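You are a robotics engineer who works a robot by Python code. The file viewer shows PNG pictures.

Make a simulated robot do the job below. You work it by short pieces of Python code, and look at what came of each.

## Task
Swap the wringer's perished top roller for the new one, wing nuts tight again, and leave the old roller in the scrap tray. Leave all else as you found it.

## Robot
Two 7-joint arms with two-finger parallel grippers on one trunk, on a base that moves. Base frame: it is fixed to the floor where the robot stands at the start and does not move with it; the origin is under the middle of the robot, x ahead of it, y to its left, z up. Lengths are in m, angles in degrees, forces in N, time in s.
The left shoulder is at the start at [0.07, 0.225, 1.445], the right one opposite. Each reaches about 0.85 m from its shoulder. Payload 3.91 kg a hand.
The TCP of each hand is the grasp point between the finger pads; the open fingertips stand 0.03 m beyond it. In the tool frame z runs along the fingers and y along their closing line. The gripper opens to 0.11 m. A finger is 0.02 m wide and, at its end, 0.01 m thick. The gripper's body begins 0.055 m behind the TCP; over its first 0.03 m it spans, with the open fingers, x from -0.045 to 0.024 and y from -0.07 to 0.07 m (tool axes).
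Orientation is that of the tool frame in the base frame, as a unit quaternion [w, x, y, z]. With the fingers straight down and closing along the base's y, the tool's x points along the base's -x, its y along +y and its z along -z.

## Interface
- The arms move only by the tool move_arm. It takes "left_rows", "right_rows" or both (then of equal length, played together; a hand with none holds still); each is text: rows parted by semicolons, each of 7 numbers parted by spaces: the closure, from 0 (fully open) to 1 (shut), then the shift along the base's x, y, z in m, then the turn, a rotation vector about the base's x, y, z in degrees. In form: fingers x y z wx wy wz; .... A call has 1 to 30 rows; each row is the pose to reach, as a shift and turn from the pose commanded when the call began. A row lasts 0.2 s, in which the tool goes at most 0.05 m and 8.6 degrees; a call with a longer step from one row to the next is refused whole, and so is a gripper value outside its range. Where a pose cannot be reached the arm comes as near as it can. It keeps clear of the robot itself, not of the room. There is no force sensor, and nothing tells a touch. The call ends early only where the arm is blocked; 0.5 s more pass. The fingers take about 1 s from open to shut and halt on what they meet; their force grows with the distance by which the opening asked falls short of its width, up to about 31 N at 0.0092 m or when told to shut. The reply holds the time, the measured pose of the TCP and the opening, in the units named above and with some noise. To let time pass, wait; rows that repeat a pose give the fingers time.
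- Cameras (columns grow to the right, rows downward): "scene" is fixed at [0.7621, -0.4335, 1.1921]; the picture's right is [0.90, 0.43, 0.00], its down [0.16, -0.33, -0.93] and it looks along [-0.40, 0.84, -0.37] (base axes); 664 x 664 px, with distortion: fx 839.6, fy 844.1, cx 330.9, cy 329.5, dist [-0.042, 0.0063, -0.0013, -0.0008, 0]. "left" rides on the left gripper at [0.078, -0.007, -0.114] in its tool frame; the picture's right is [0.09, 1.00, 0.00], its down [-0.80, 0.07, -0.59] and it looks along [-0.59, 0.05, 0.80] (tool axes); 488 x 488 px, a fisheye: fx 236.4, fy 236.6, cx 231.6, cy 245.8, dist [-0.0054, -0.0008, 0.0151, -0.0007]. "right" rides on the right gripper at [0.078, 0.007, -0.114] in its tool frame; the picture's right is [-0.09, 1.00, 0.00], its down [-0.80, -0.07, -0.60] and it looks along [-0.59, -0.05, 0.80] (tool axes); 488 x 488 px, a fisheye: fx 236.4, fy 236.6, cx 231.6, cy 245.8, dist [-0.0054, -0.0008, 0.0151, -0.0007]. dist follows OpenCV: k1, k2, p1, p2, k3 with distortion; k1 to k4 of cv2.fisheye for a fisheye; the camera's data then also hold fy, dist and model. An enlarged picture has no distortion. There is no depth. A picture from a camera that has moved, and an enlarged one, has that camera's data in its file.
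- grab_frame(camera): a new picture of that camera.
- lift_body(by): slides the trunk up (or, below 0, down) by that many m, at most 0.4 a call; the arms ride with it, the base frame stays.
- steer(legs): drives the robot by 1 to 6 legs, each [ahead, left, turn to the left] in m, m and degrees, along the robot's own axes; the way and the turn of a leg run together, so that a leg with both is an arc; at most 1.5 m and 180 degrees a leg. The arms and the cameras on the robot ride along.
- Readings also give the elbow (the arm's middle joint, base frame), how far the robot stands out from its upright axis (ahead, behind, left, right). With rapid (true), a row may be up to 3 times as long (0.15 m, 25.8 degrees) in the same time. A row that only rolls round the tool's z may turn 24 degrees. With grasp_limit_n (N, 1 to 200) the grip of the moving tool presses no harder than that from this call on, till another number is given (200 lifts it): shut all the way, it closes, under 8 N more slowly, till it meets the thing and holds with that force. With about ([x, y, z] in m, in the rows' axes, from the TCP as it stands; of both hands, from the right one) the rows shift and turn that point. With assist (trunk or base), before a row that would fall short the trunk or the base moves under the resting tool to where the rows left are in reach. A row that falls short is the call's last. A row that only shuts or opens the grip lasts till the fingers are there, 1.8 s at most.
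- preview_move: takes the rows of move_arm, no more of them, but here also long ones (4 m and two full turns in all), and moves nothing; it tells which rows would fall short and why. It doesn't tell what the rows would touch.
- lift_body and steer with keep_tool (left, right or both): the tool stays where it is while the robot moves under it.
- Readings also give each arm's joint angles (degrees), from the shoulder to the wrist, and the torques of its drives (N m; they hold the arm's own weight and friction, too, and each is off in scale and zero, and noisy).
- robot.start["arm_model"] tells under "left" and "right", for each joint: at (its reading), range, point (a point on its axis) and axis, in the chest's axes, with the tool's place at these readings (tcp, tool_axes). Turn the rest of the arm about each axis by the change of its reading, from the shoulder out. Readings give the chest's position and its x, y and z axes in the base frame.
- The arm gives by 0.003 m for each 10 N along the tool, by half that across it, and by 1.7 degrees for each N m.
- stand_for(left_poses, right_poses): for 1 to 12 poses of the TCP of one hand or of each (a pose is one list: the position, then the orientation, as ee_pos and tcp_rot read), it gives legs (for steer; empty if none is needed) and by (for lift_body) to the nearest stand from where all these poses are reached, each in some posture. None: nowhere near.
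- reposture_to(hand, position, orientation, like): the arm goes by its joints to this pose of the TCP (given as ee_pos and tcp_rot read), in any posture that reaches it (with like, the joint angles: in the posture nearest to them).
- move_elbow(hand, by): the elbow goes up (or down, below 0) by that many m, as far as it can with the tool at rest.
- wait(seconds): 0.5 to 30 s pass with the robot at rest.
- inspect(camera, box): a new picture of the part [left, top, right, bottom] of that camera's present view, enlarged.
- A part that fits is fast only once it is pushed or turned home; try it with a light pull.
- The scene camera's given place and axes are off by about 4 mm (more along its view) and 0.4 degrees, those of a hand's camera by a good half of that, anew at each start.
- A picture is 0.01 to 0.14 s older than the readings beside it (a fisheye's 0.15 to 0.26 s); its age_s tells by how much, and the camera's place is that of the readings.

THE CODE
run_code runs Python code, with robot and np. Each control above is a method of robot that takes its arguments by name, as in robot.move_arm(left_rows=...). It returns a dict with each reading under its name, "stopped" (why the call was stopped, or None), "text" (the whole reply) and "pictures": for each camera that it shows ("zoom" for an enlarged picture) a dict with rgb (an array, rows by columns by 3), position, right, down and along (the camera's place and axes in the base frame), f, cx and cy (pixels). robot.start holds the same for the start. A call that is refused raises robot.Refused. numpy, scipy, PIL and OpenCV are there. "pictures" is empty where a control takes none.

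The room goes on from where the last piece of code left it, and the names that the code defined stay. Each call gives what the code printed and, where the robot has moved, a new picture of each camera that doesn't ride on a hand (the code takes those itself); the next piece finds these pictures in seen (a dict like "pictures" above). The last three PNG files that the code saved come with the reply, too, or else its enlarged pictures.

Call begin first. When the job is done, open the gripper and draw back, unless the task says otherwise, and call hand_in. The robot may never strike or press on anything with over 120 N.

Request:
begin()

```text
The code runs in /workdir/runs/start0.
t: 0.0
left_ee_pos: [0.4972, 0.3231, 0.9663]
left_tcp_rot: [-0.002, 0.0, 1.0, -0.001]
left_finger_gap: 0.1102
left_joint angles: [10.2, 2.1, 14.0, 83.5, -6.2, -93.8, -8.0]
left_joint torques: [10.12, 2.99, 0.42, 8.48, -0.09, -0.07, -0.02]
left_elbow: [0.1416, 0.2442, 1.1555]
right_ee_pos: [0.4411, -0.0395, 1.0619]
right_tcp_rot: [-0.001, 0.0, 1.0, 0.0]
right_finger_gap: 0.1102
right_joint angles: [7.0, -6.4, -23.0, 100.6, -9.3, -109.7, 32.3]
right_joint torques: [9.21, -5.14, 0.36, 8.28, -0.02, 0.04, 0.08]
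right_elbow: [0.1245, -0.1853, 1.1537]
trunk travel left (down, up): [-0.94, 0.0]
robot x, y, heading: [0.0007, -0.0009, -0.0]
stands out: [0.542, 0.265, 0.392, 0.284]
chest position: [0.006, -0.0, 1.4452]
chest axes: [[1.0, 0.0, -0.0033], [0.0, 1.0, -0.0009], [0.0033, 0.0009, 1.0]]
at 0 s; pictures: scene
```

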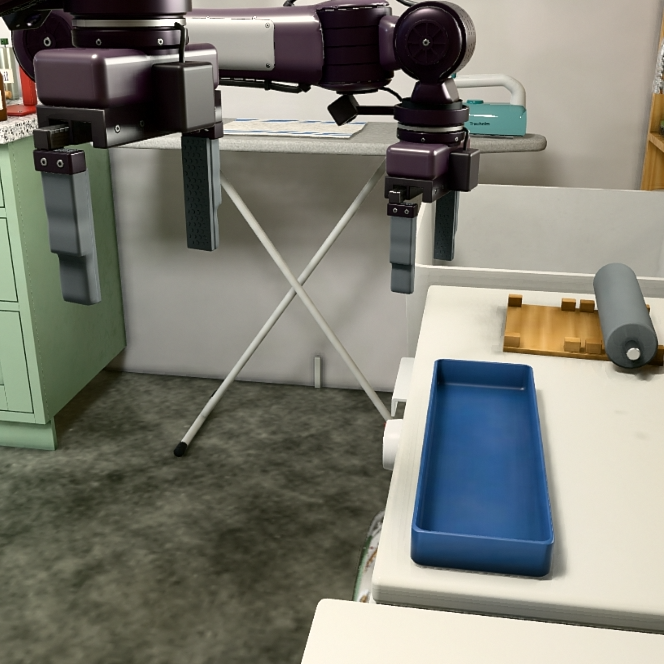

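```python
from PIL import Image
import json
print(robot.start.keys())
print(robot.start['arm_model'])
def save(p,name,scale=1):
    im=Image.fromarray(p['rgb'])
    if scale!=1: im=im.resize((int(im.width*scale),int(im.height*scale)),Image.LANCZOS)
    im.save(name)
for c in ['left','right']:
    r=robot.grab_frame(camera=c)
    p=r['pictures'][c]
    print({k:v for k,v in p.items() if k!='rgb'})
    save(p,c+'.png',2)
print(r['text'])
```

```text
dict_keys(['stopped', 'text', 't', 'left_ee_pos', 'left_tcp_rot', 'left_finger_gap', 'left_joint angles', 'left_joint torques', 'left_elbow', 'right_ee_pos', 'right_tcp_rot', 'right_finger_gap', 'right_joint angles', 'right_joint torques', 'right_elbow', 'trunk travel left (down, up)', 'robot x, y, heading', 'stands out', 'chest position', 'chest axes', 'pictures', 'arm_model'])
{'left': {'at': [10.18, 2.12, 14.04, 83.48, -6.17, -93.76, -8.03], 'range': [[-66.0, 170.0], [-23.0, 147.0], [-147.0, 147.0], [2.0, 144.0], [-84.0, 84.0], [-115.0, 115.0], [-172.0, 172.0]], 'point': [[0.0652, 0.1536, 0.0006], [0.0652, 0.2236, 0.0006], [0.0814, 0.2271, -0.0878], [0.1382, 0.2399, -0.2906], [0.4152, 0.3099, -0.2903], [0.4893, 0.3203, -0.285], [0.4896, 0.3204, -0.34]], 'axis': [[0.0, -1.0, -0.0009], [0.9837, -0.0002, 0.18], [-0.1799, -0.0379, 0.983], [0.245, -0.9695, 0.0074], [-0.0705, -0.0102, 0.9975], [0.1397, -0.9902, -0.0002], [-0.0056, -0.001, 1.0]], 'slides': [False, False, False, False, False, False, False], 'tcp': [0.4903, 0.3205, -0.475], 'tool_axes': [[-1.0, -0.0001, -0.0056], [-0.0001, 1.0, 0.001], [0.0056, 0.001, -1.0]]}, 'right': {'at': [7.02, -6.36, -23.0, 100.65, -9.26, -109.72, 32.35], 'range': [[-66.0, 170.0], [-23.0, 147.0], [-147.0, 147.0], [2.0, 144.0], [-84.0, 84.0], [-115.0, 115.0], [-172.0, 172.0]], 'point': [[0.0652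, -0.1564, 0.0003], [0.0652, -0.2264, 0.0002], [0.0764, -0.2163, -0.0885], [0.1207, -0.1851, -0.2924], [0.3743, -0.0786, -0.2148], [0.4338, -0.0409, -0.1891], [0.4341, -0.0408, -0.2441]], 'axis': [[0.0, -1.0, -0.0009], [-0.9921, 0.0001, -0.1254], [0.1247, 0.1117, -0.9859], [0.4004, -0.9148, -0.053], [0.2903, 0.1815, -0.9396], [0.5351, -0.8448, 0.0021], [0.0056, 0.001, -1.0]], 'slides': [False, False, False, False, False, False, False], 'tcp': [0.4348, -0.0407, -0.3791], 'tool_axes': [[-1.0, 0.0, -0.0056], [-0.0001, 1.0, 0.001], [0.0056, 0.001, -1.0]]}}
{'position': array([0.4204, 0.3161, 1.0802]), 'right': array([-8.770e-02,  9.961e-01,  3.000e-04]), 'down': array([0.8017, 0.0704, 0.5935]), 'along': array([ 0.5912,  0.0523, -0.8048]), 'f': 236.4, 'cx': 231.6, 'cy': 245.8, 'fy': 236.6, 'dist': array([-0.0054, -0.0008,  0.0151, -0.0007]), 'model': 'fisheye', 'age_s': 0.208}
{'position': array([ 0.3633, -0.0313,  1.1774]), 'right': array([ 8.640e-02,  9.962e-01, -6.000e-04]), 'down': array([ 0.8027, -0.0693,  0.5923]), 'along': array([ 0.5902, -0.0518, -0.8057]), 'f': 236.4, 'cx': 231.6, 'cy': 245.8, 'fy': 236.6, 'dist': array([-0.0054, -0.0008,  0.0151, -0.0007]), 'model': 'fisheye', 'age_s': 0.233}
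taken
at 0 s; pictures: left.png, right.png
```

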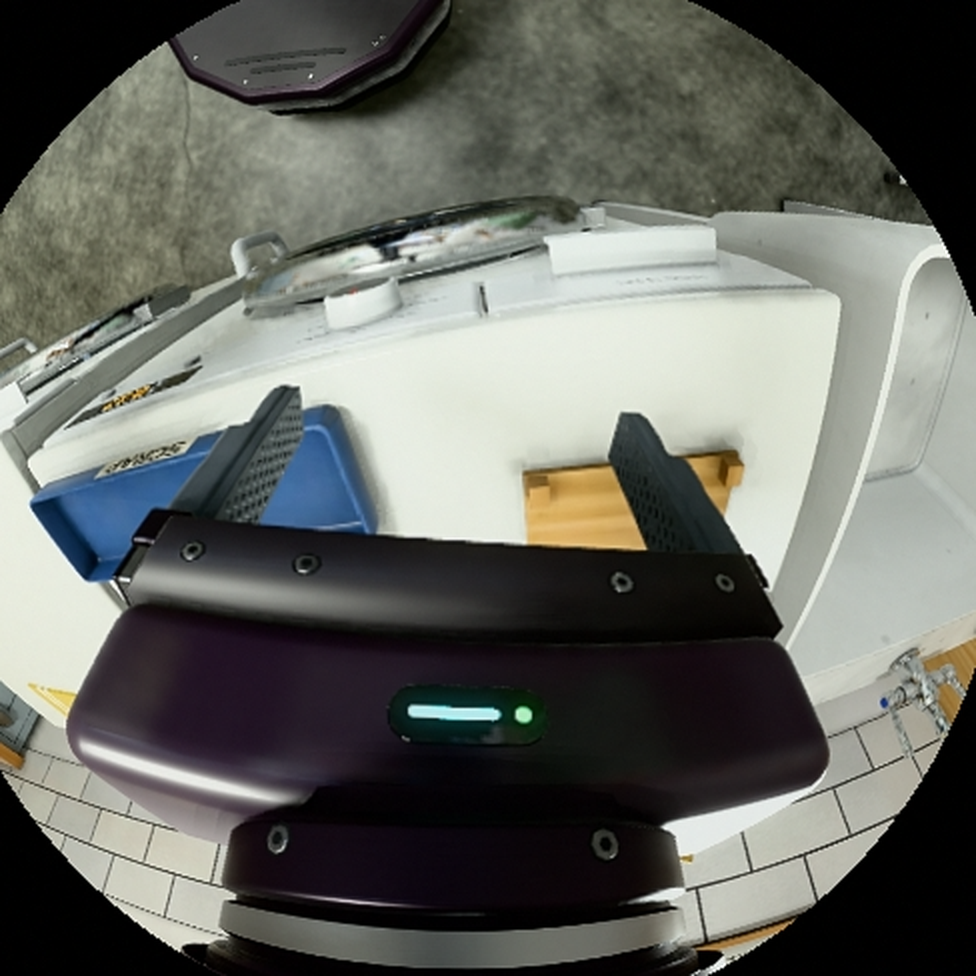

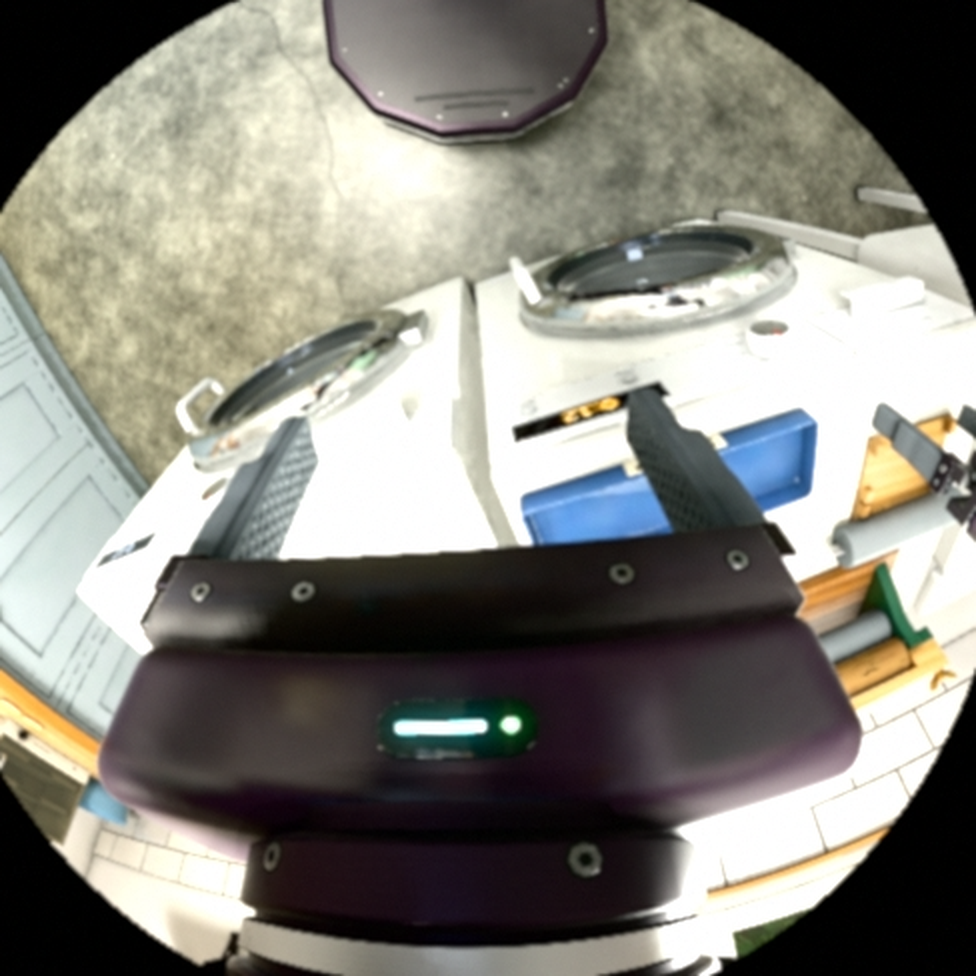

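```python
import cv2, time
from scipy.spatial.transform import Rotation as Rot, Slerp
np.set_printoptions(precision=4,suppress=True)
def q2R(q): return Rot.from_quat([q[1],q[2],q[3],q[0]])
def R2q(R):
    q=R.as_quat(); return [float(q[3]),float(q[0]),float(q[1]),float(q[2])]
S={'last':robot.start}
cmd={h:{'p':np.array(robot.start[h+'_ee_pos'],float),'R':q2R(robot.start[h+'_tcp_rot']),'g':0.0} for h in ['left','right']}
def upd(r):
    S['last']=r
    return r
def meas(h):
    r=S['last']; return np.array(r[h+'_ee_pos']),q2R(r[h+'_tcp_rot'])
def resync(h):
    p,R=meas(h); cmd[h]['p']=p; cmd[h]['R']=R
def brief(h):
    r=S['last']; p,R=meas(h)
    print(h,'t',r['t'],'p',p,'err',np.round(p-cmd[h]['p'],4),'rerr',np.round((R*cmd[h]['R'].inv()).as_rotvec(degrees=True),1),'gap',r[h+'_finger_gap'],'q',r[h+'_joint angles'],'stop',r['stopped'])
def mkrows(h,poses):
    p0=cmd[h]['p'];R0=cmd[h]['R']
    return ';'.join(' '.join('%.5f'%v for v in [g,*(p-p0),*(R*R0.inv()).as_rotvec(degrees=True)]) for g,p,R in poses)
def interp(p0,R0,p1,R1,g,step=0.035,ast=7):
    d=np.linalg.norm(p1-p0); rv=(R1*R0.inv()).as_rotvec()
    n=max(1,int(np.ceil(d/step)),int(np.ceil(np.degrees(np.linalg.norm(rv))/ast)))
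    return [(g,p0+(p1-p0)*k/n,Rot.from_rotvec(rv*k/n)*R0) for k in range(1,n+1)]
def play(h,poses,quiet=False,**kw):
    for i in range(0,len(poses),30):
        ch=poses[i:i+30]
        r=upd(robot.move_arm(**{h+'_rows':mkrows(h,ch)},**kw))
        cmd[h]['g'],cmd[h]['p'],cmd[h]['R']=ch[-1][0],np.array(ch[-1][1]),ch[-1][2]
        p,R=meas(h)
        if r['stopped']:
            print('STOPPED',r['text']); brief(h); resync(h); return r
    if not quiet: brief(h)
    return r
def go(h,p=None,R=None,g=None,step=0.035,ast=7,d=None,quiet=False,**kw):
    p=cmd[h]['p'].copy() if p is None else np.array(p,float)
    if d is not None: p=p+np.array(d)
    R=cmd[h]['R'] if R is None else R
    g=cmd[h]['g'] if g is None else g
    return play(h,interp(cmd[h]['p'],cmd[h]['R'],p,R,g,step,ast),quiet=quiet,**kw)
def grip(h,g,**kw): return play(h,[(g,cmd[h]['p'],cmd[h]['R'])],**kw)
def prev(h,lst):
    r=robot.preview_move(**{h+'_rows':mkrows(h,[(cmd[h]['g'],np.array(p),R) for p,R in lst])}); print(r['text']); return r
RD=Rot.from_matrix(np.diag([-1.,1,-1]))
def ori(yaw=0,pitch=0,spin=0):
    # pitch>0: fingers tilt toward heading yaw; spin about the tool z
    return Rot.from_euler('z',yaw,degrees=True)*Rot.from_euler('y',-pitch,degrees=True)*RD*Rot.from_euler('z',spin,degrees=True)
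def ray(p,u,v):
    K=np.array([[p['f'],0,p['cx']],[0,p.get('fy',p['f']),p['cy']],[0,0,1.]])
    if p.get('model')=='fisheye':
        x=(u-p['cx'])/p['f'];y=(v-p['cy'])/p['fy'];td=np.hypot(x,y);t=td;k=p['dist']
        for _ in range(20): t=td/(1+k[0]*t**2+k[1]*t**4+k[2]*t**6+k[3]*t**8)
        s=np.sin(t)/max(td,1e-9); c=np.array([x*s,y*s,np.cos(t)])
    else:
        if p.get('dist') is not None:
            x,y=cv2.undistortPoints(np.array([[[u,v]]],float),K,np.array(p['dist'],float))[0,0]
        else: x=(u-p['cx'])/p['f'];y=(v-p['cy'])/p.get('fy',p['f'])
        c=np.array([x,y,1.])
    d=c[0]*np.array(p['right'])+c[1]*np.array(p['down'])+c[2]*np.array(p['along'])
    return np.array(p['position']),d/np.linalg.norm(d)
def projdir(p,D):
    x=D@np.array(p['right']);y=D@np.array(p['down']);z=D@np.array(p['along'])
    fy=p.get('fy',p['f'])
    if p.get('model')=='fisheye':
        r=np.hypot(x,y);t=np.arctan2(r,z);k=p['dist']
        td=t*(1+k[0]*t**2+k[1]*t**4+k[2]*t**6+k[3]*t**8)
        return p['cx']+p['f']*td*x/np.maximum(r,1e-9),p['cy']+fy*td*y/np.maximum(r,1e-9)
    x=x/z;y=y/z
    if p.get('dist') is not None:
        k1,k2,p1,p2,k3=p['dist'];r2=x*x+y*y;f=1+k1*r2+k2*r2**2+k3*r2**3
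        x,y=x*f+2*p1*x*y+p2*(r2+2*x*x),y*f+p1*(r2+2*y*y)+2*p2*x*y
    return p['cx']+p['f']*x,p['cy']+fy*y
def proj(p,X): return np.array(projdir(p,np.array(X,float)-np.array(p['position'])))
def onz(p,u,v,z,ax=2):
    o,d=ray(p,u,v); return o+d*(z-o[ax])/d[ax]
def tri(*obs):
    A=np.zeros((3,3));b=np.zeros(3);rs=[ray(*o) for o in obs]
    for o,d in rs:
        M=np.eye(3)-np.outer(d,d);A+=M;b+=M@o
    X=np.linalg.solve(A,b)
    return X,np.array([np.linalg.norm(np.cross(X-o,d)) for o,d in rs])
def rect(p,target=None,fov=70,n=900,up=(0,0,1),along=None):
    a=np.array(along,float) if along is not None else (np.array(target)-p['position'] if target is not None else np.array(p['along']))
    a=a/np.linalg.norm(a); r=np.cross(a,up); r/=np.linalg.norm(r); dn=np.cross(a,r)
    f=n/2/np.tan(np.radians(fov/2)); c=(n-1)/2
    uu,vv=np.meshgrid(np.arange(n),np.arange(n))
    D=a+((uu-c)/f)[...,None]*r+((vv-c)/f)[...,None]*dn
    mu,mv=projdir(p,D)
    im=cv2.remap(p['rgb'],mu.astype(np.float32),mv.astype(np.float32),cv2.INTER_CUBIC)
    return dict(rgb=im,position=np.array(p['position']),right=r,down=dn,along=a,f=f,cx=c,cy=c)
P={}
def snap(c,name=None):
    p=robot.grab_frame(camera=c)['pictures'][c]
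    if name: P[name]=p
    return p
def zoom(c,box,name=None):
    p=robot.inspect(camera=c,box=[int(b) for b in box])['pictures']['zoom']
    if name: P[name]=p
    return p
prev('right',[([0.45,-0.04,1.25],ori(0,0)),([0.5,-0.02,1.25],ori(25,45))])
prev('left',[([0.48,0.32,1.25],ori(0,0)),([0.5,0.3,1.25],ori(0,45))])
```

```text
right hand would fall short: row 1, 2 (row 1: the arm would meet the robot's body; short by 0.171 m and 0.0 degrees; another posture of the arm reaches the last pose; with assist the robot looks for a place from which the rows are in reach)
left hand would fall short: row 1, 2 (row 1: the arm would meet the robot's body; short by 0.234 m and 0.0 degrees; another posture of the arm reaches the last pose; with assist the robot looks for a place from which the rows are in reach)
at 0 s; pictures: scene
```

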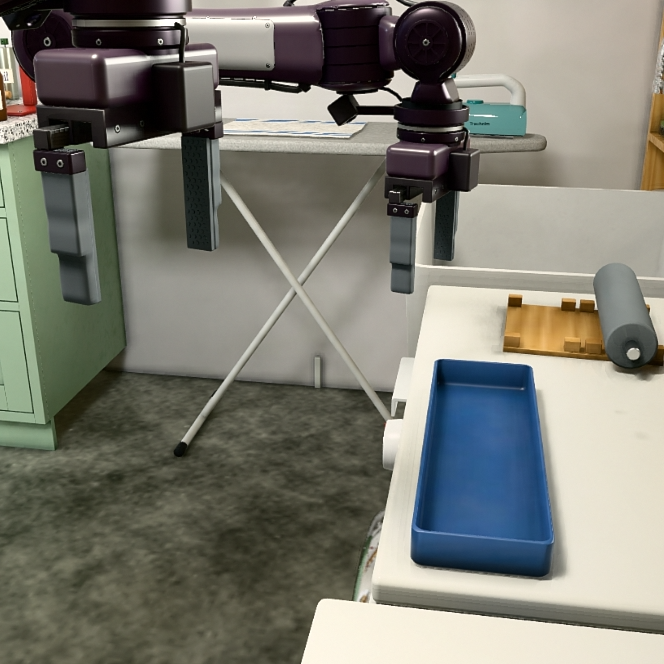

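```python
prev('right',[([0.46,-0.04,1.10],ori(10,25)),([0.52,0.0,1.2],ori(25,45))])
prev('left',[([0.50,0.32,1.03],ori(0,25)),([0.55,0.3,1.2],ori(0,45))])
```

```text
every row is in reach
every row is in reach
at 0 s; pictures: scene
```

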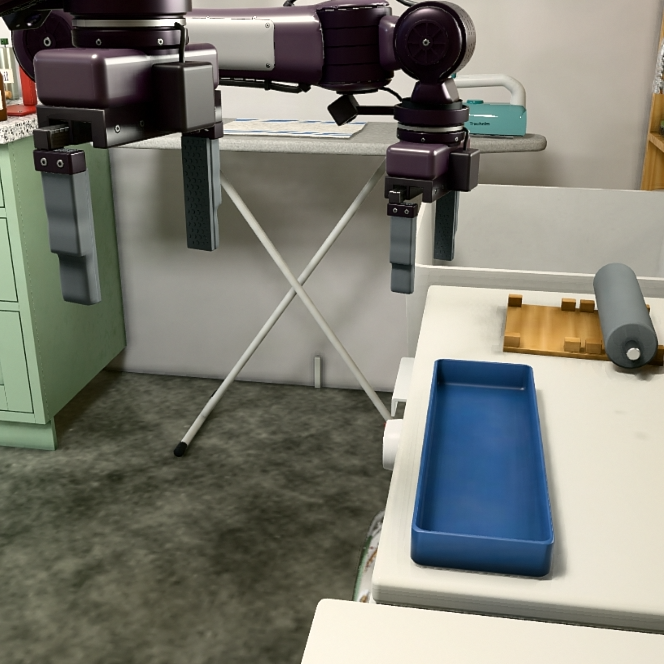

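```python
go('right',[0.46,-0.04,1.10],ori(10,25)); go('right',[0.52,0.0,1.2],ori(25,45))
go('left',[0.50,0.32,1.03],ori(0,25)); go('left',[0.55,0.3,1.2],ori(0,45))
for c in ['left','right']:
    p=snap(c,c+'1'); save(rect(p,[0.85,0.25,0.95],fov=100),c+'.png')
```

```text
right t 1.3 p [ 0.4621 -0.0398  1.1003] err [0.0021 0.0002 0.0003] rerr [ 0.   0.2 -0.1] gap 0.1102 q [4.4, 7.9, -30.8, 114.8, -13.0, -91.3, 35.4] stop None
right t 3.2 p [ 0.5204 -0.0001  1.1996] err [ 0.0004 -0.0001 -0.0004] rerr [ 0.1  0.1 -0. ] gap 0.1102 q [9.2, 1.0, -25.0, 117.0, -20.2, -79.0, 23.1] stop None
left t 5.2 p [0.4985 0.3185 1.03  ] err [-0.0015 -0.0015  0.    ] rerr [0.1 0.1 0. ] gap 0.1102 q [-0.7, -8.6, 22.1, 106.0, -10.5, -78.8, -13.3] stop None
left t 7.5 p [0.548  0.2987 1.2006] err [-0.002  -0.0013  0.0006] rerr [0.1 0.2 0.3] gap 0.1102 q [11.9, -10.7, 28.7, 118.5, -51.1, -81.1, 21.2] stop None
at 8 s; pictures: scene, left.png, right.png
```

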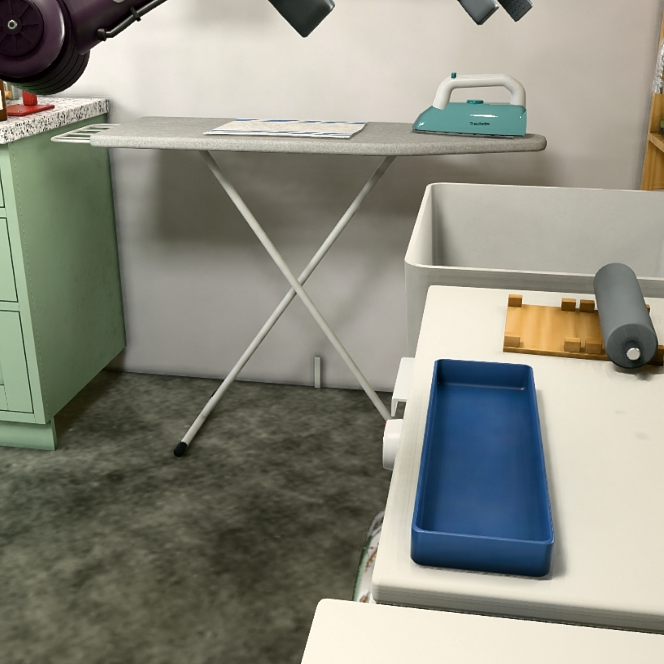

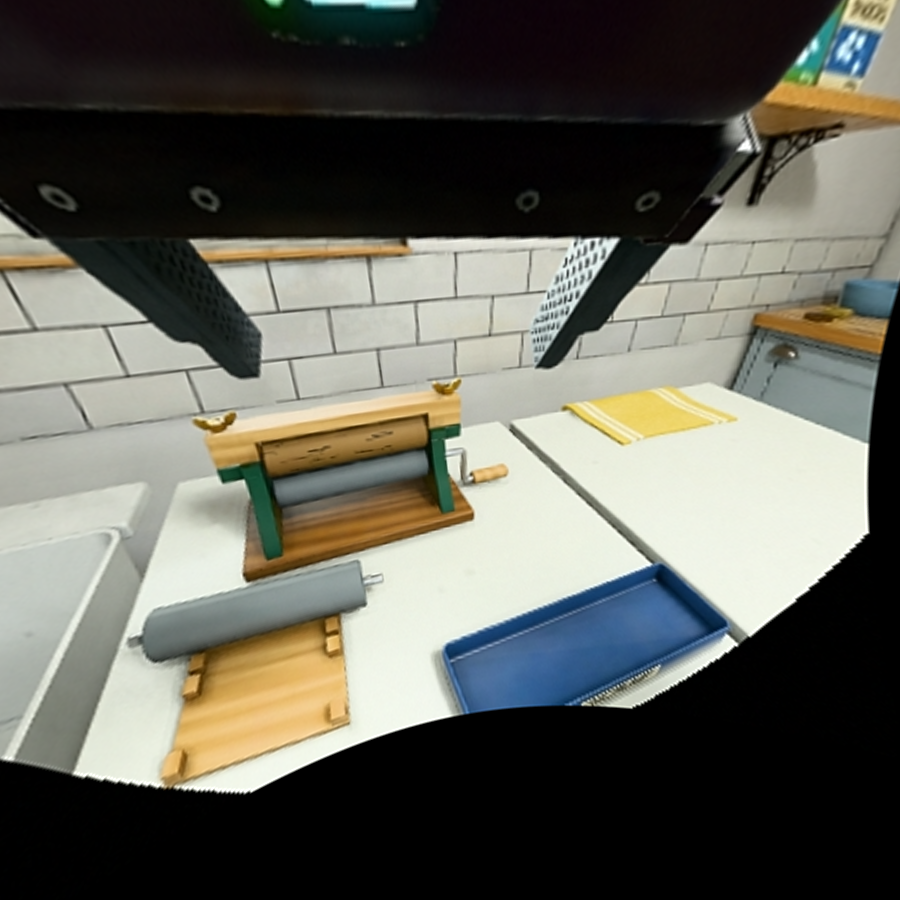

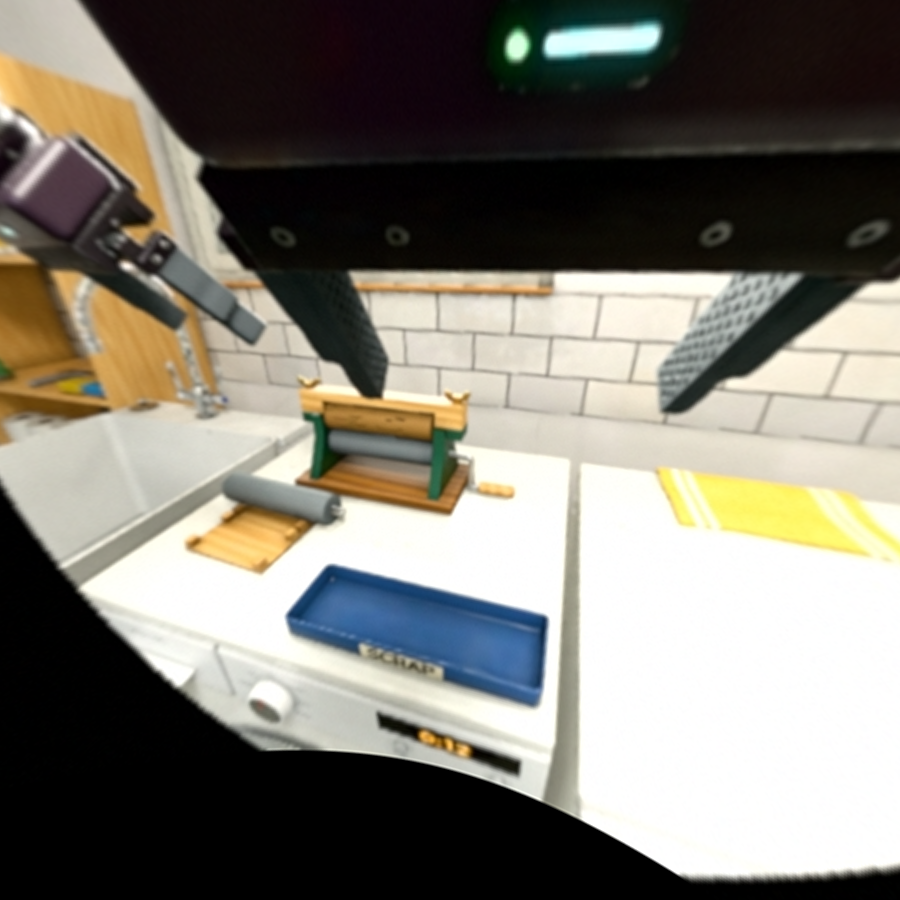

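```python
def zoomat(c,X,half,name=None,flip=True):
    p=snap(c); u,v=proj(p,X)
    z=zoom(c,[u-half,v-half,u+half,v+half])
    if flip:
        z=dict(z); h,w=z['rgb'].shape[:2]
        z['rgb']=z['rgb'][::-1,::-1].copy(); z['right']=-np.array(z['right']); z['down']=-np.array(z['down']); z['cx']=w-1-z['cx']; z['cy']=h-1-z['cy']
    if name: P[name]=z
    return z
pl=rect(P['left1'],[0.85,0.25,0.95],fov=100);pr=rect(P['right1'],[0.85,0.25,0.95],fov=100)
print(tri((pl,215,424),(pr,309,383)),tri((pl,446,388),(pr,457,397)))
print(tri((pl,474,518),(pr,451,514)),tri((pl,246,581),(pr,297,484)))
z=zoomat('left',[0.87,0.3,0.95],65,'zl1'); save(z,'a.png'); print({k:v for k,v in z.items() if k!='rgb'},z['rgb'].shape)
z=zoomat('right',[0.87,0.3,0.95],55,'zr1'); save(z,'b.png')
```

```text
(array([0.7965, 0.5101, 1.0315]), array([0.0001, 0.0001])) (array([0.8747, 0.2523, 1.0309]), array([0.0007, 0.0007]))
(array([0.8077, 0.2193, 0.8604]), array([0.0001, 0.0001])) (array([0.7275, 0.5008, 0.861 ]), array([0.0011, 0.0011]))
{'position': array([0.4137, 0.2912, 1.2262]), 'right': array([ 0.0664, -0.996 ,  0.0596]), 'down': array([-0.1487, -0.0691, -0.9865]), 'along': array([ 0.9866,  0.0567, -0.1527]), 'f': 699.1, 'cx': 233.2, 'cy': -83.39999999999998, 'age_s': 0.185} (488, 488, 3)
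at 8 s; pictures: a.png, b.png
```

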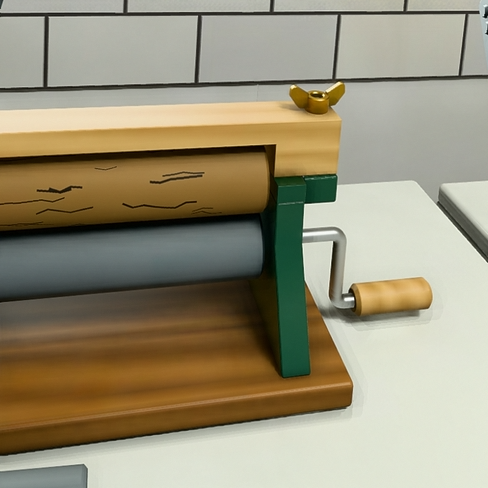

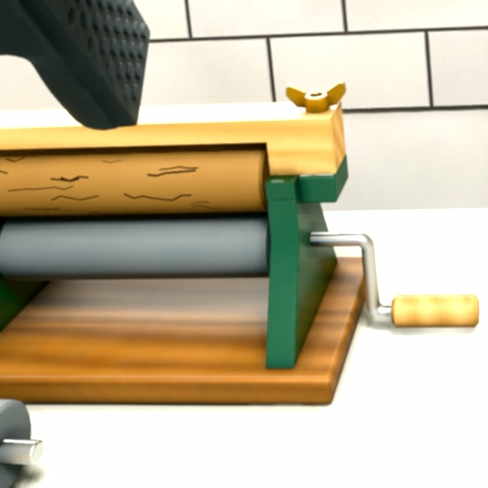

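```python
z=zoomat('left',[0.7965,0.5101,1.01],28,'zl2'); save(z,'a.png',2)
z=zoomat('left',[0.8747,0.2523,1.01],24,'zl3'); save(z,'b.png',2)
z=zoomat('left',[0.63,0.4,0.88],85,'zl4'); save(z,'c.png',2)
```

```text
Traceback (most recent call last):
  File "code6", line 4, in <module>
    z=zoomat('left',[0.63,0.4,0.88],85,'zl4'); save(z,'c.png',2)
  File "code5", line 4, in zoomat
    z=zoom(c,[u-half,v-half,u+half,v+half])
  File "code2", line 99, in zoom
    p=robot.inspect(camera=c,box=[int(b) for b in box])['pictures']['zoom']
      ~~~~~~~~~~~~~^^^^^^^^^^^^^^^^^^^^^^^^^^^^^^^^^^^^
Refused: -31 is not a number from 0 to 488
at 8 s; pictures: a.png, b.png
```

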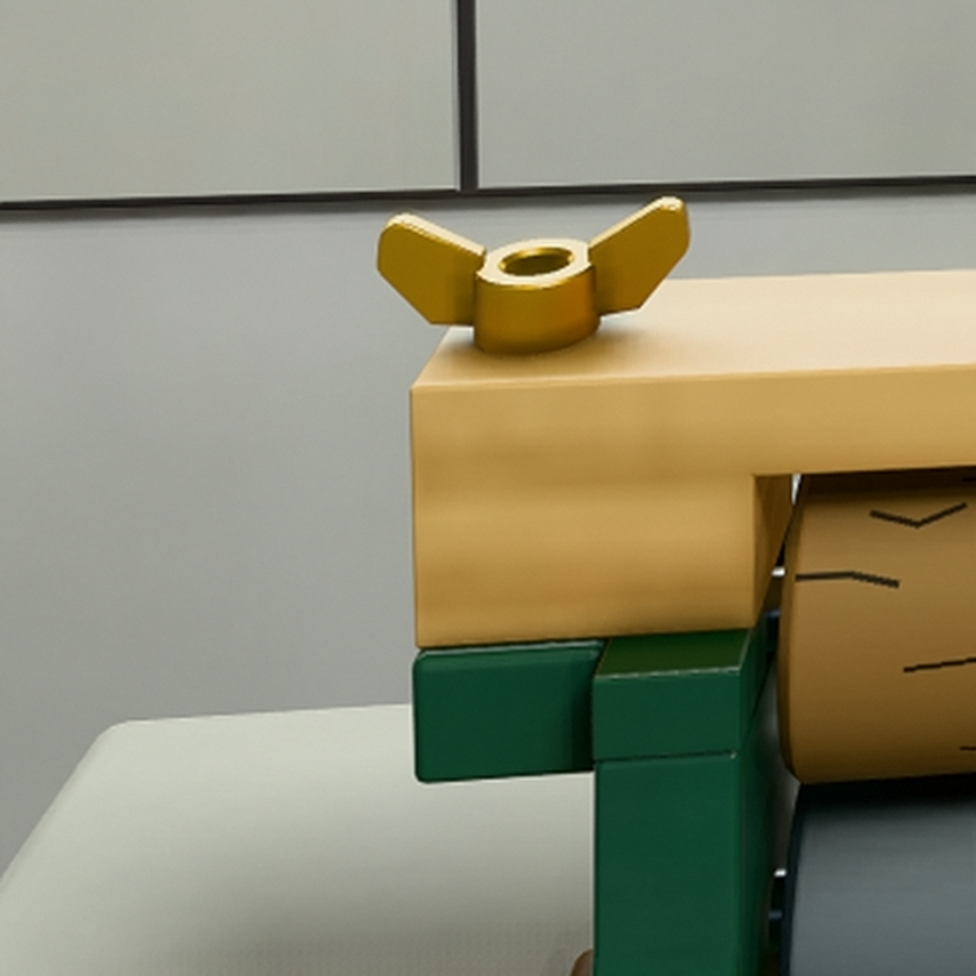

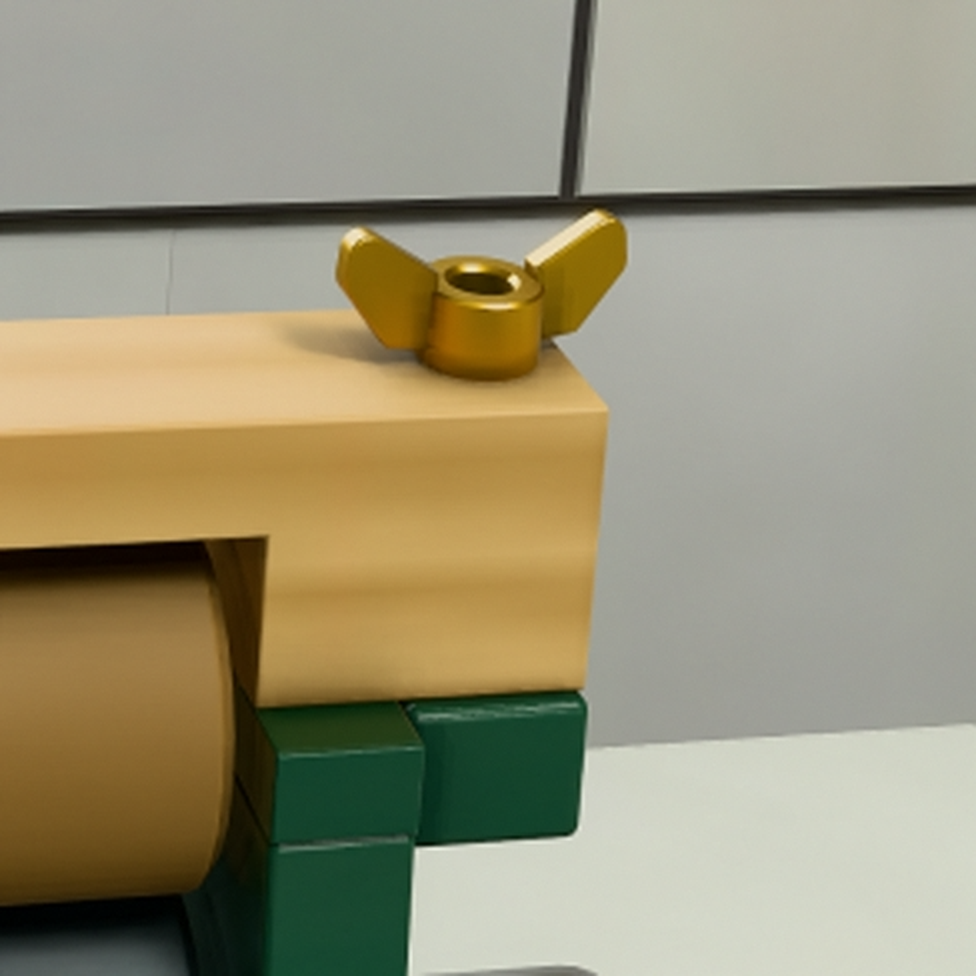

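```python
def zoomat(c,X,half,name=None,flip=True,p=None):
    p=p or snap(c); u,v=proj(p,X); n=p['rgb'].shape[0]
    u=np.clip(u,half,n-half); v=np.clip(v,half,n-half)
    z=zoom(c,[u-half,v-half,u+half,v+half])
    if flip:
        z=dict(z); h,w=z['rgb'].shape[:2]
        z['rgb']=z['rgb'][::-1,::-1].copy(); z['right']=-np.array(z['right']); z['down']=-np.array(z['down']); z['cx']=w-1-z['cx']; z['cy']=h-1-z['cy']
    if name: P[name]=z
    return z
z=zoomat('left',[0.63,0.4,0.88],75,'zl4'); save(z,'a.png',2)
z=zoom('scene',[480,220,664,404],'zs1'); save(z,'b.png',1.4)
sc=snap('scene','sc1')
print('tray corner',tri((sc,534,365),(pl,443,648),(pr,331,567)), tri((sc,553,542),(pl,661,564),(pr,547,616)))
for uv in [(372,585),(428,287),(320,600)]: print(uv,onz(sc,*uv,0.85))
p0=robot.start
print(onz(pr,555,745,0.85),onz(pr,80,590,0.85),onz(pr,570,460,0.85))
```

```text
tray corner (array([0.6209, 0.2808, 0.8717]), array([0.0075, 0.0034, 0.0049])) (array([0.6956, 0.0174, 0.8751]), array([0.0044, 0.0036, 0.0023]))
(372, 585) [ 0.6011 -0.0371  0.85  ]
(428, 287) [0.4409 0.5212 0.85  ]
(320, 600) [ 0.5779 -0.0637  0.85  ]
[ 0.591  -0.0296  0.85  ] [0.426  0.5338 0.85  ] [1.1133 0.1211 0.85  ]
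at 8 s; pictures: a.png, b.png
```

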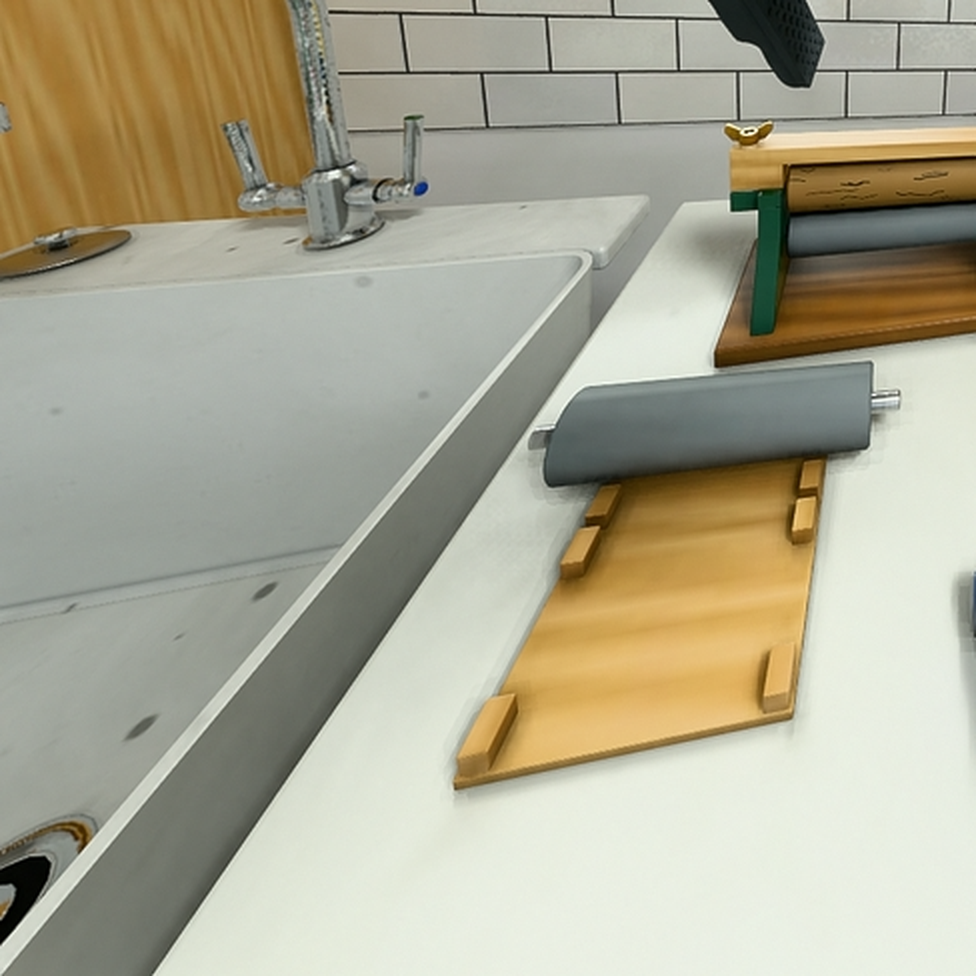

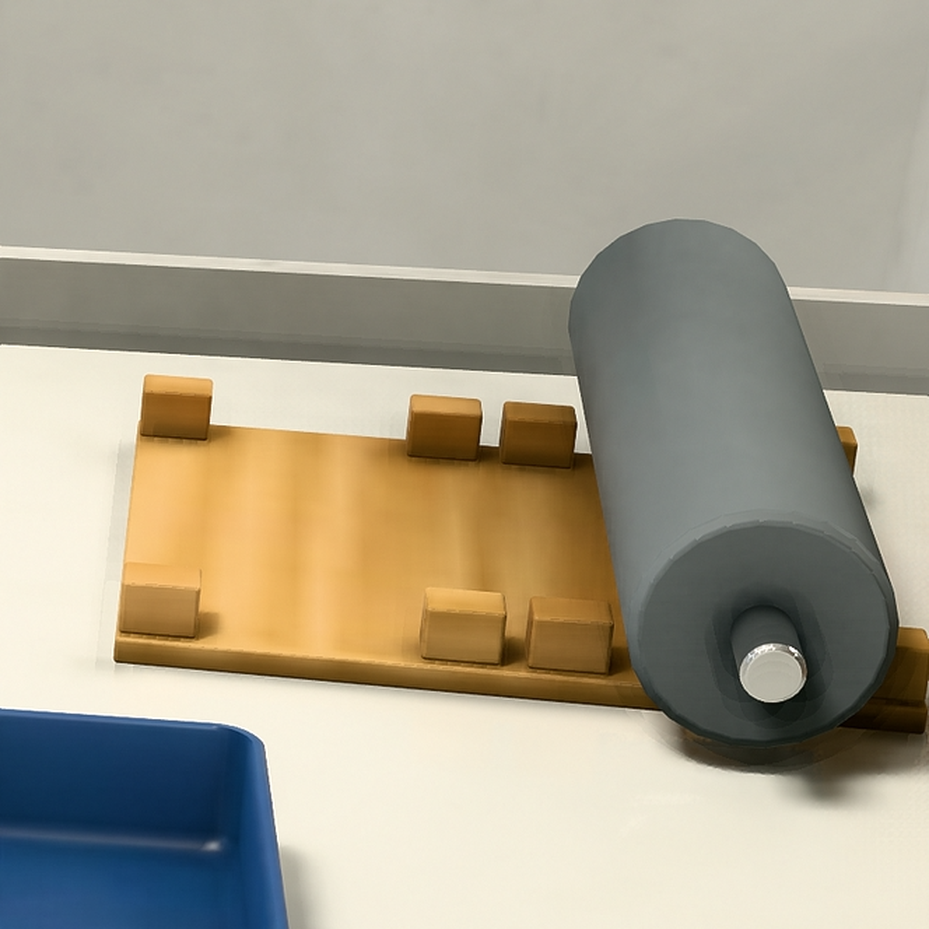

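```python
TH=16.9
C=np.array([0.8356,0.3812,0.0])
def axes():
    global A,B
    A=np.array([np.cos(np.radians(TH)),np.sin(np.radians(TH)),0]);B=np.array([-A[1],A[0],0])
axes()
def W(a,b,z): return C+a*A+b*B+np.array([0,0,z])
def toW(X): X=np.array(X); return np.array([(X-C)@A,(X-C)@B,X[2]])
def drive_to(a,b,hd,**kw):
    x,y,h=S['last']['robot x, y, heading']; T=W(a,b,0)
    d=Rot.from_euler('z',-h,degrees=True).apply(T-np.array([x,y,0]))
    legs=[]
    if np.linalg.norm(d)>0.003: legs.append([float(d[0]),float(d[1]),0])
    if abs(hd-h)>0.3: legs.append([0,0,float(hd-h)])
    r=upd(robot.steer(legs=legs,**kw)); resync('left');resync('right')
    x,y,h=r['robot x, y, heading']; print('robot',toW([x,y,0]),h,r['stopped'],r['stands out']); return r
go('right',[0.45,-0.15,1.10],ori(0,15))
r=drive_to(-0.80,0,TH)
p=snap('right','r2'); save(rect(p,W(-0.45,-0.05,0.3),fov=100,up=A),'a.png')
print(r['text'])
print(toW(meas('left')[0]),toW(meas('right')[0]))
```

```text
right t 10.2 p [ 0.4502 -0.1498  1.1011] err [0.0002 0.0002 0.0011] rerr [0.1 0.1 0.1] gap 0.1102 q [-2.6, -4.1, -5.3, 118.7, -25.3, -102.6, 28.6] stop None
robot [-0.7999  0.0037  0.    ] 16.9 None [0.576, 0.265, 0.373, 0.283]
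t: 13.1
left_ee_pos: [0.5082, 0.5923, 1.2006]
left_tcp_rot: [0.379, -0.137, 0.913, 0.057]
left_finger_gap: 0.1102
left_joint angles: [11.9, -10.8, 28.8, 118.5, -51.0, -80.7, 21.1]
left_joint torques: [9.33, 1.17, -2.1, 6.74, 0.31, 0.67, -0.01]
left_elbow: [0.1606, 0.3594, 1.1585]
right_ee_pos: [0.5439, 0.1341, 1.1013]
right_tcp_rot: [0.128, -0.145, 0.981, 0.02]
right_finger_gap: 0.1102
right_joint angles: [-2.6, -4.1, -5.3, 118.7, -25.3, -102.6, 28.6]
right_joint torques: [7.64, -1.88, 0.28, 7.98, 0.13, 0.34, 0.1]
right_elbow: [0.2001, -0.0223, 1.146]
trunk travel left (down, up): [-0.939, 0.001]
robot x, y, heading: [0.0692, 0.1522, 16.9]
stands out: [0.576, 0.265, 0.373, 0.283]
chest position: [0.0725, 0.1513, 1.4452]
chest axes: [[0.9578, 0.2874, -0.0027], [-0.2874, 0.9578, -0.0005], [0.0024, 0.0013, 1.0]]
[-0.2519  0.2972  1.2006] [-0.3509 -0.1516  1.1013]
at 13 s; pictures: scene, a.png
```

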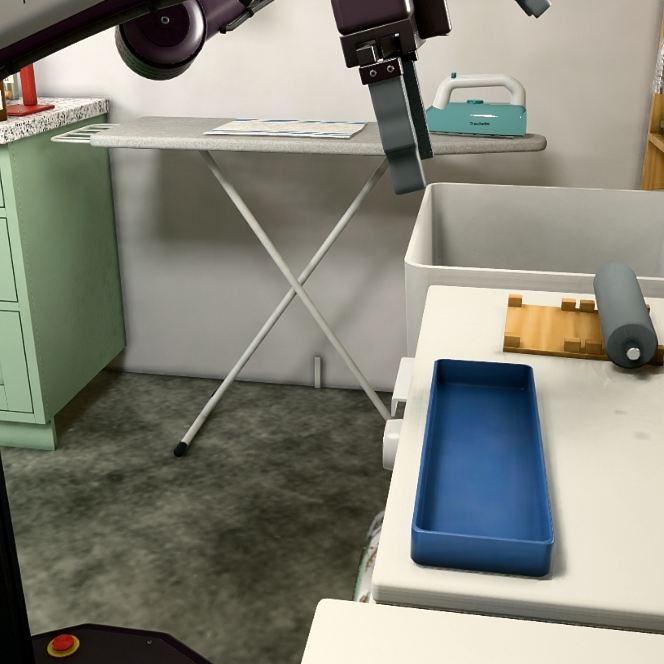

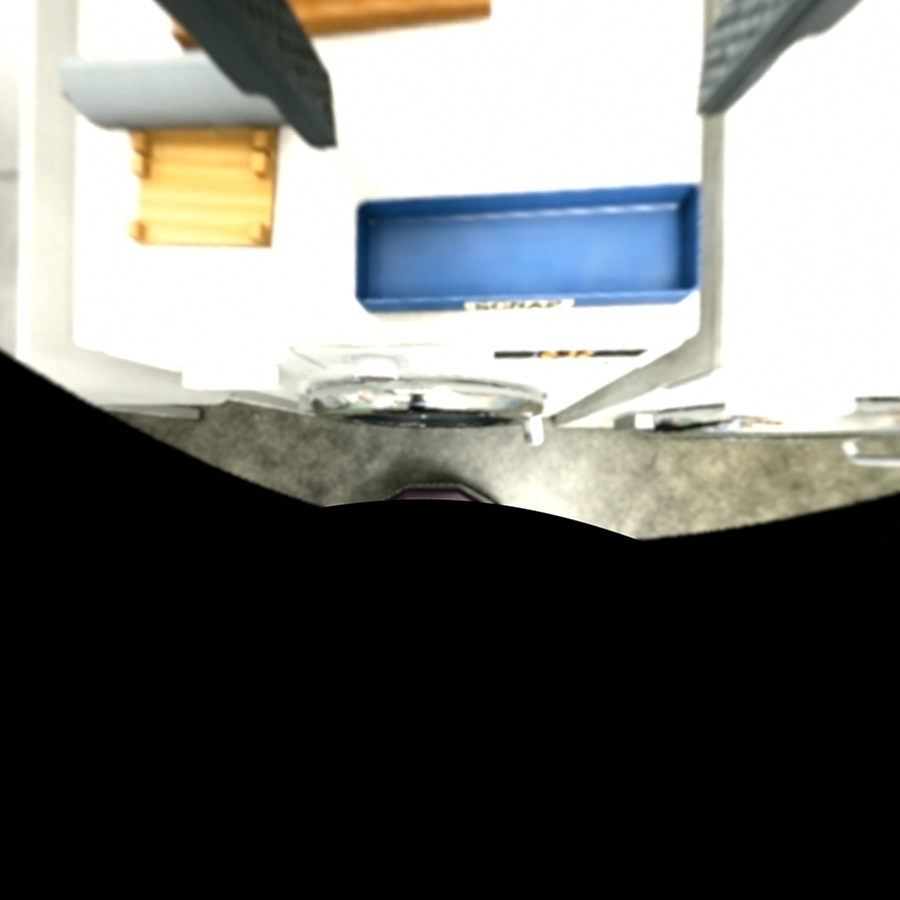

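```python
p=rect(P['r2'],W(-0.45,-0.05,0.3),fov=100,up=A)
print('cam',toW(p['position']))
for z in [0.1,0.2,0.3]: print('base',toW(onz(p,430,485,z)))
for z in [0.2,0.3,0.45,0.6]: print('door',toW(onz(p,420,428,z)),'handle',toW(onz(p,535,445,z)))
print('front',toW(onz(p,80,343,0.85)),toW(onz(p,695,335,0.85)),'foot',toW(onz(p,555,422,0.0)))
print('tray',[toW(onz(p,*uv,0.88)) for uv in [(357,203),(357,298),(698,185),(698,288)]])
print('rack',[toW(onz(p,*uv,0.856)) for uv in [(272,246),(130,243)]])
def pose(p,R): return [float(v) for v in p]+R2q(R)
r=robot.stand_for(left_poses=[pose(W(0,0.135,1.035),ori(TH,0,s)) for s in [0,90,-90]]+[pose(W(0,0.135,1.11),ori(TH,0,0)),pose(W(0,0,0.975),ori(TH,0,90))],right_poses=[pose(W(0,-0.135,1.035),ori(TH,0,s)) for s in [0,90,-90]]+[pose(W(0,-0.135,1.11),ori(TH,0,0))])
print(r['text'])
```

```text
cam [-0.4543 -0.1443  1.1917]
base [-0.5527  0.0284  0.1   ]
base [-0.5437  0.0126  0.2   ]
base [-0.5347 -0.0032  0.3   ]
door [-0.3922  0.0396  0.2   ] handle [-0.438  -0.2612  0.2   ]
door [-0.3985  0.0211  0.3   ] handle [-0.4397 -0.2494  0.3   ]
door [-0.4079 -0.0068  0.45  ] handle [-0.4421 -0.2317  0.45  ]
door [-0.4172 -0.0346  0.6   ] handle [-0.4446 -0.214   0.6   ]
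front [-0.3442  0.2695  0.85  ] [-0.3551 -0.3186  0.85  ] foot [-0.3639 -0.3454  0.    ]
tray [array([-0.242 , -0.0318,  0.88  ]), array([-0.3234, -0.0319,  0.88  ]), array([-0.2469, -0.3059,  0.88  ]), array([-0.3273, -0.3056,  0.88  ])]
rack [array([-0.2606,  0.0596,  0.856 ]), array([-0.2492,  0.2076,  0.856 ])]
legs: None
by: None
at 13 s; pictures: scene
```

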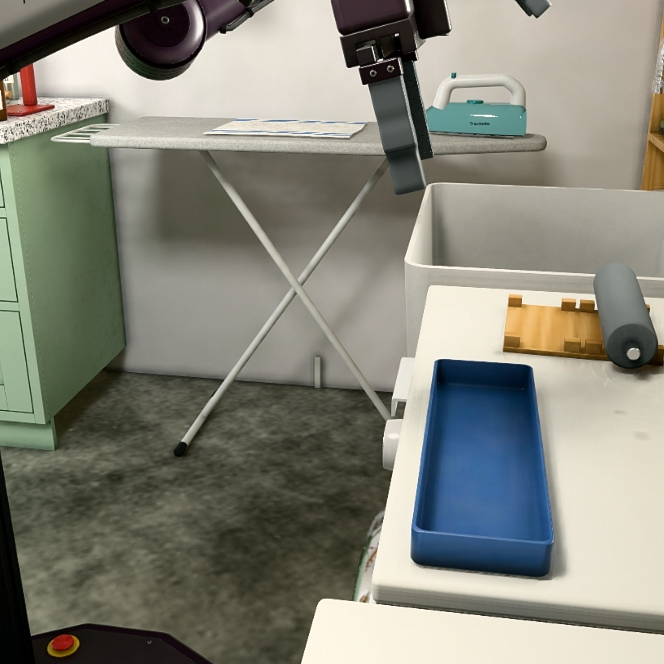

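```python
r=drive_to(-0.78,-0.13,TH-27)
r=drive_to(-0.712,-0.13,TH-27)
print(r['text'])
print(toW(meas('left')[0]),toW(meas('right')[0]))
for s in [0,90,-90]:
  prev('left',[(W(-0.06,0.135,1.13),ori(TH,20,0)),(W(0,0.135,1.10),ori(TH,0,s)),(W(0,0.135,1.035),ori(TH,0,s)),(W(0,-0.135,1.10),ori(TH,0,s))])
```

```text
robot [-0.7805 -0.1323  0.    ] -10.6 None [0.577, 0.265, 0.371, 0.285]
robot [-0.7124 -0.1272  0.    ] -9.8 None [0.575, 0.265, 0.372, 0.284]
t: 17.6
left_ee_pos: [0.781, 0.2502, 1.2007]
left_tcp_rot: [0.382, 0.076, 0.92, -0.033]
left_finger_gap: 0.1102
left_joint angles: [11.8, -10.8, 28.8, 118.4, -51.0, -80.7, 21.2]
left_joint torques: [10.56, 1.19, -1.89, 7.76, 0.4, 0.71, 0.0]
left_elbow: [0.3655, 0.2013, 1.1583]
right_ee_pos: [0.6093, -0.1751, 1.1006]
right_tcp_rot: [0.129, 0.084, 0.988, -0.01]
right_finger_gap: 0.1102
right_joint angles: [-2.6, -4.0, -5.3, 118.7, -25.3, -102.6, 28.6]
right_joint torques: [7.92, -2.02, 0.45, 8.04, 0.23, 0.41, 0.04]
right_elbow: [0.2333, -0.1613, 1.1463]
trunk travel left (down, up): [-0.94, 0.0]
robot x, y, heading: [0.1909, 0.0524, -9.8]
stands out: [0.575, 0.265, 0.372, 0.284]
chest position: [0.1924, 0.0498, 1.4442]
chest axes: [[0.9856, -0.1692, -0.0016], [0.1692, 0.9856, 0.0003], [0.0015, -0.0006, 1.0]]
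[-0.0903 -0.1095  1.2007] [-0.3782 -0.4665  1.1006]
every row is in reach
every row is in reach
left hand would fall short: row 2, 3, 4 (row 2: joint 5, 7 at its end (1 is at the shoulder); short by 0.017 m and 25.0 degrees; another posture of the arm reaches the last pose; with assist the robot looks for a place from which the rows are in reach)
at 18 s; pictures: scene
```

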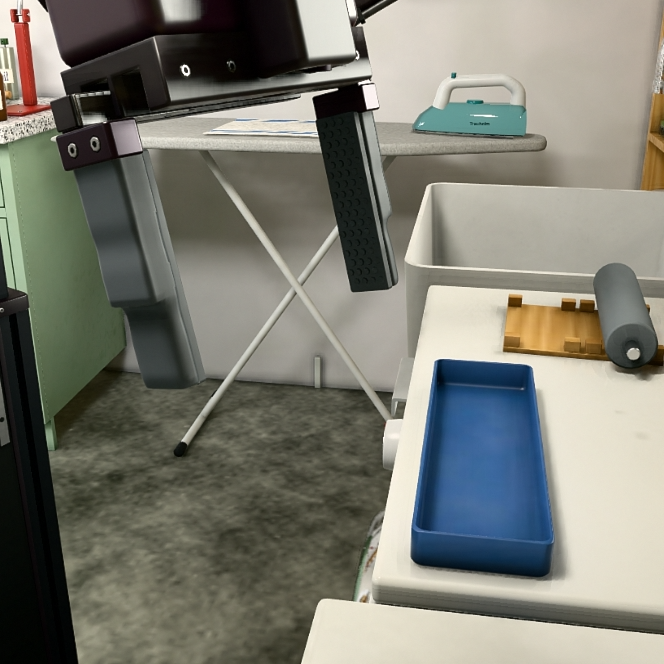

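```python
go('left',W(-0.06,0.135,1.14),ori(TH,20,0))
z=zoomat('left',W(0,0.135,1.03),45,'n1a'); save(z,'a.png',2)
go('left',W(0,0.135,1.10),ori(TH,0,0))
z=zoomat('left',W(0,0.135,1.03),45,'n1b'); save(z,'b.png',2)
go('left',W(0,0.135,1.10),ori(TH,0,90))
z=zoomat('left',W(0,0.135,1.03),45,'n1c'); save(z,'c.png',2)
print(S['last']['text'])
```

```text
left t 22.5 p [0.7396 0.4953 1.1388] err [ 0.0007  0.0024 -0.0012] rerr [0.3 0.1 0.1] gap 0.1102 q [12.1, 83.4, -15.5, 95.0, -69.8, -17.5, 119.4] stop None
left t 23.8 p [0.7975 0.5126 1.1003] err [0.0011 0.0022 0.0003] rerr [-0.2 -0.1 -0.1] gap 0.1102 q [73.9, 56.9, -75.4, 41.6, -83.7, -6.4, 99.6] stop None
left t 27.5 p [0.7982 0.5128 1.1003] err [0.0018 0.0024 0.0003] rerr [0.  0.  0.1] gap 0.1102 q [88.9, 57.4, -108.4, 48.1, -74.8, 12.2, 19.2] stop None
t: 27.5
left_ee_pos: [0.7982, 0.5128, 1.1003]
left_tcp_rot: [0.0, 0.595, 0.804, 0.0]
left_finger_gap: 0.1102
left_joint angles: [88.9, 57.4, -108.4, 48.1, -74.8, 12.2, 19.2]
left_joint torques: [14.9, 0.78, 6.54, -1.05, -0.14, -0.06, 0.03]
left_elbow: [0.5154, 0.4696, 1.4359]
right_ee_pos: [0.6094, -0.1735, 1.1014]
right_tcp_rot: [0.129, 0.083, 0.988, -0.011]
right_finger_gap: 0.1102
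right_joint angles: [-2.8, -4.3, -5.0, 119.0, -25.5, -102.7, 28.4]
right_joint torques: [7.6, -1.47, 0.34, 8.29, 0.13, 0.28, 0.07]
right_elbow: [0.2318, -0.1585, 1.141]
left joints allow a turn about the tool's z of: [200.0, -160.0]
trunk travel left (down, up): [-0.94, 0.0]
robot x, y, heading: [0.191, 0.0525, -9.8]
stands out: [0.586, 0.265, 0.65, 0.281]
chest position: [0.1968, 0.0525, 1.443]
chest axes: [[0.9856, -0.169, -0.0037], [0.169, 0.9856, -0.0019], [0.004, 0.0012, 1.0]]
at 28 s; pictures: scene, a.png, b.png, c.png
```

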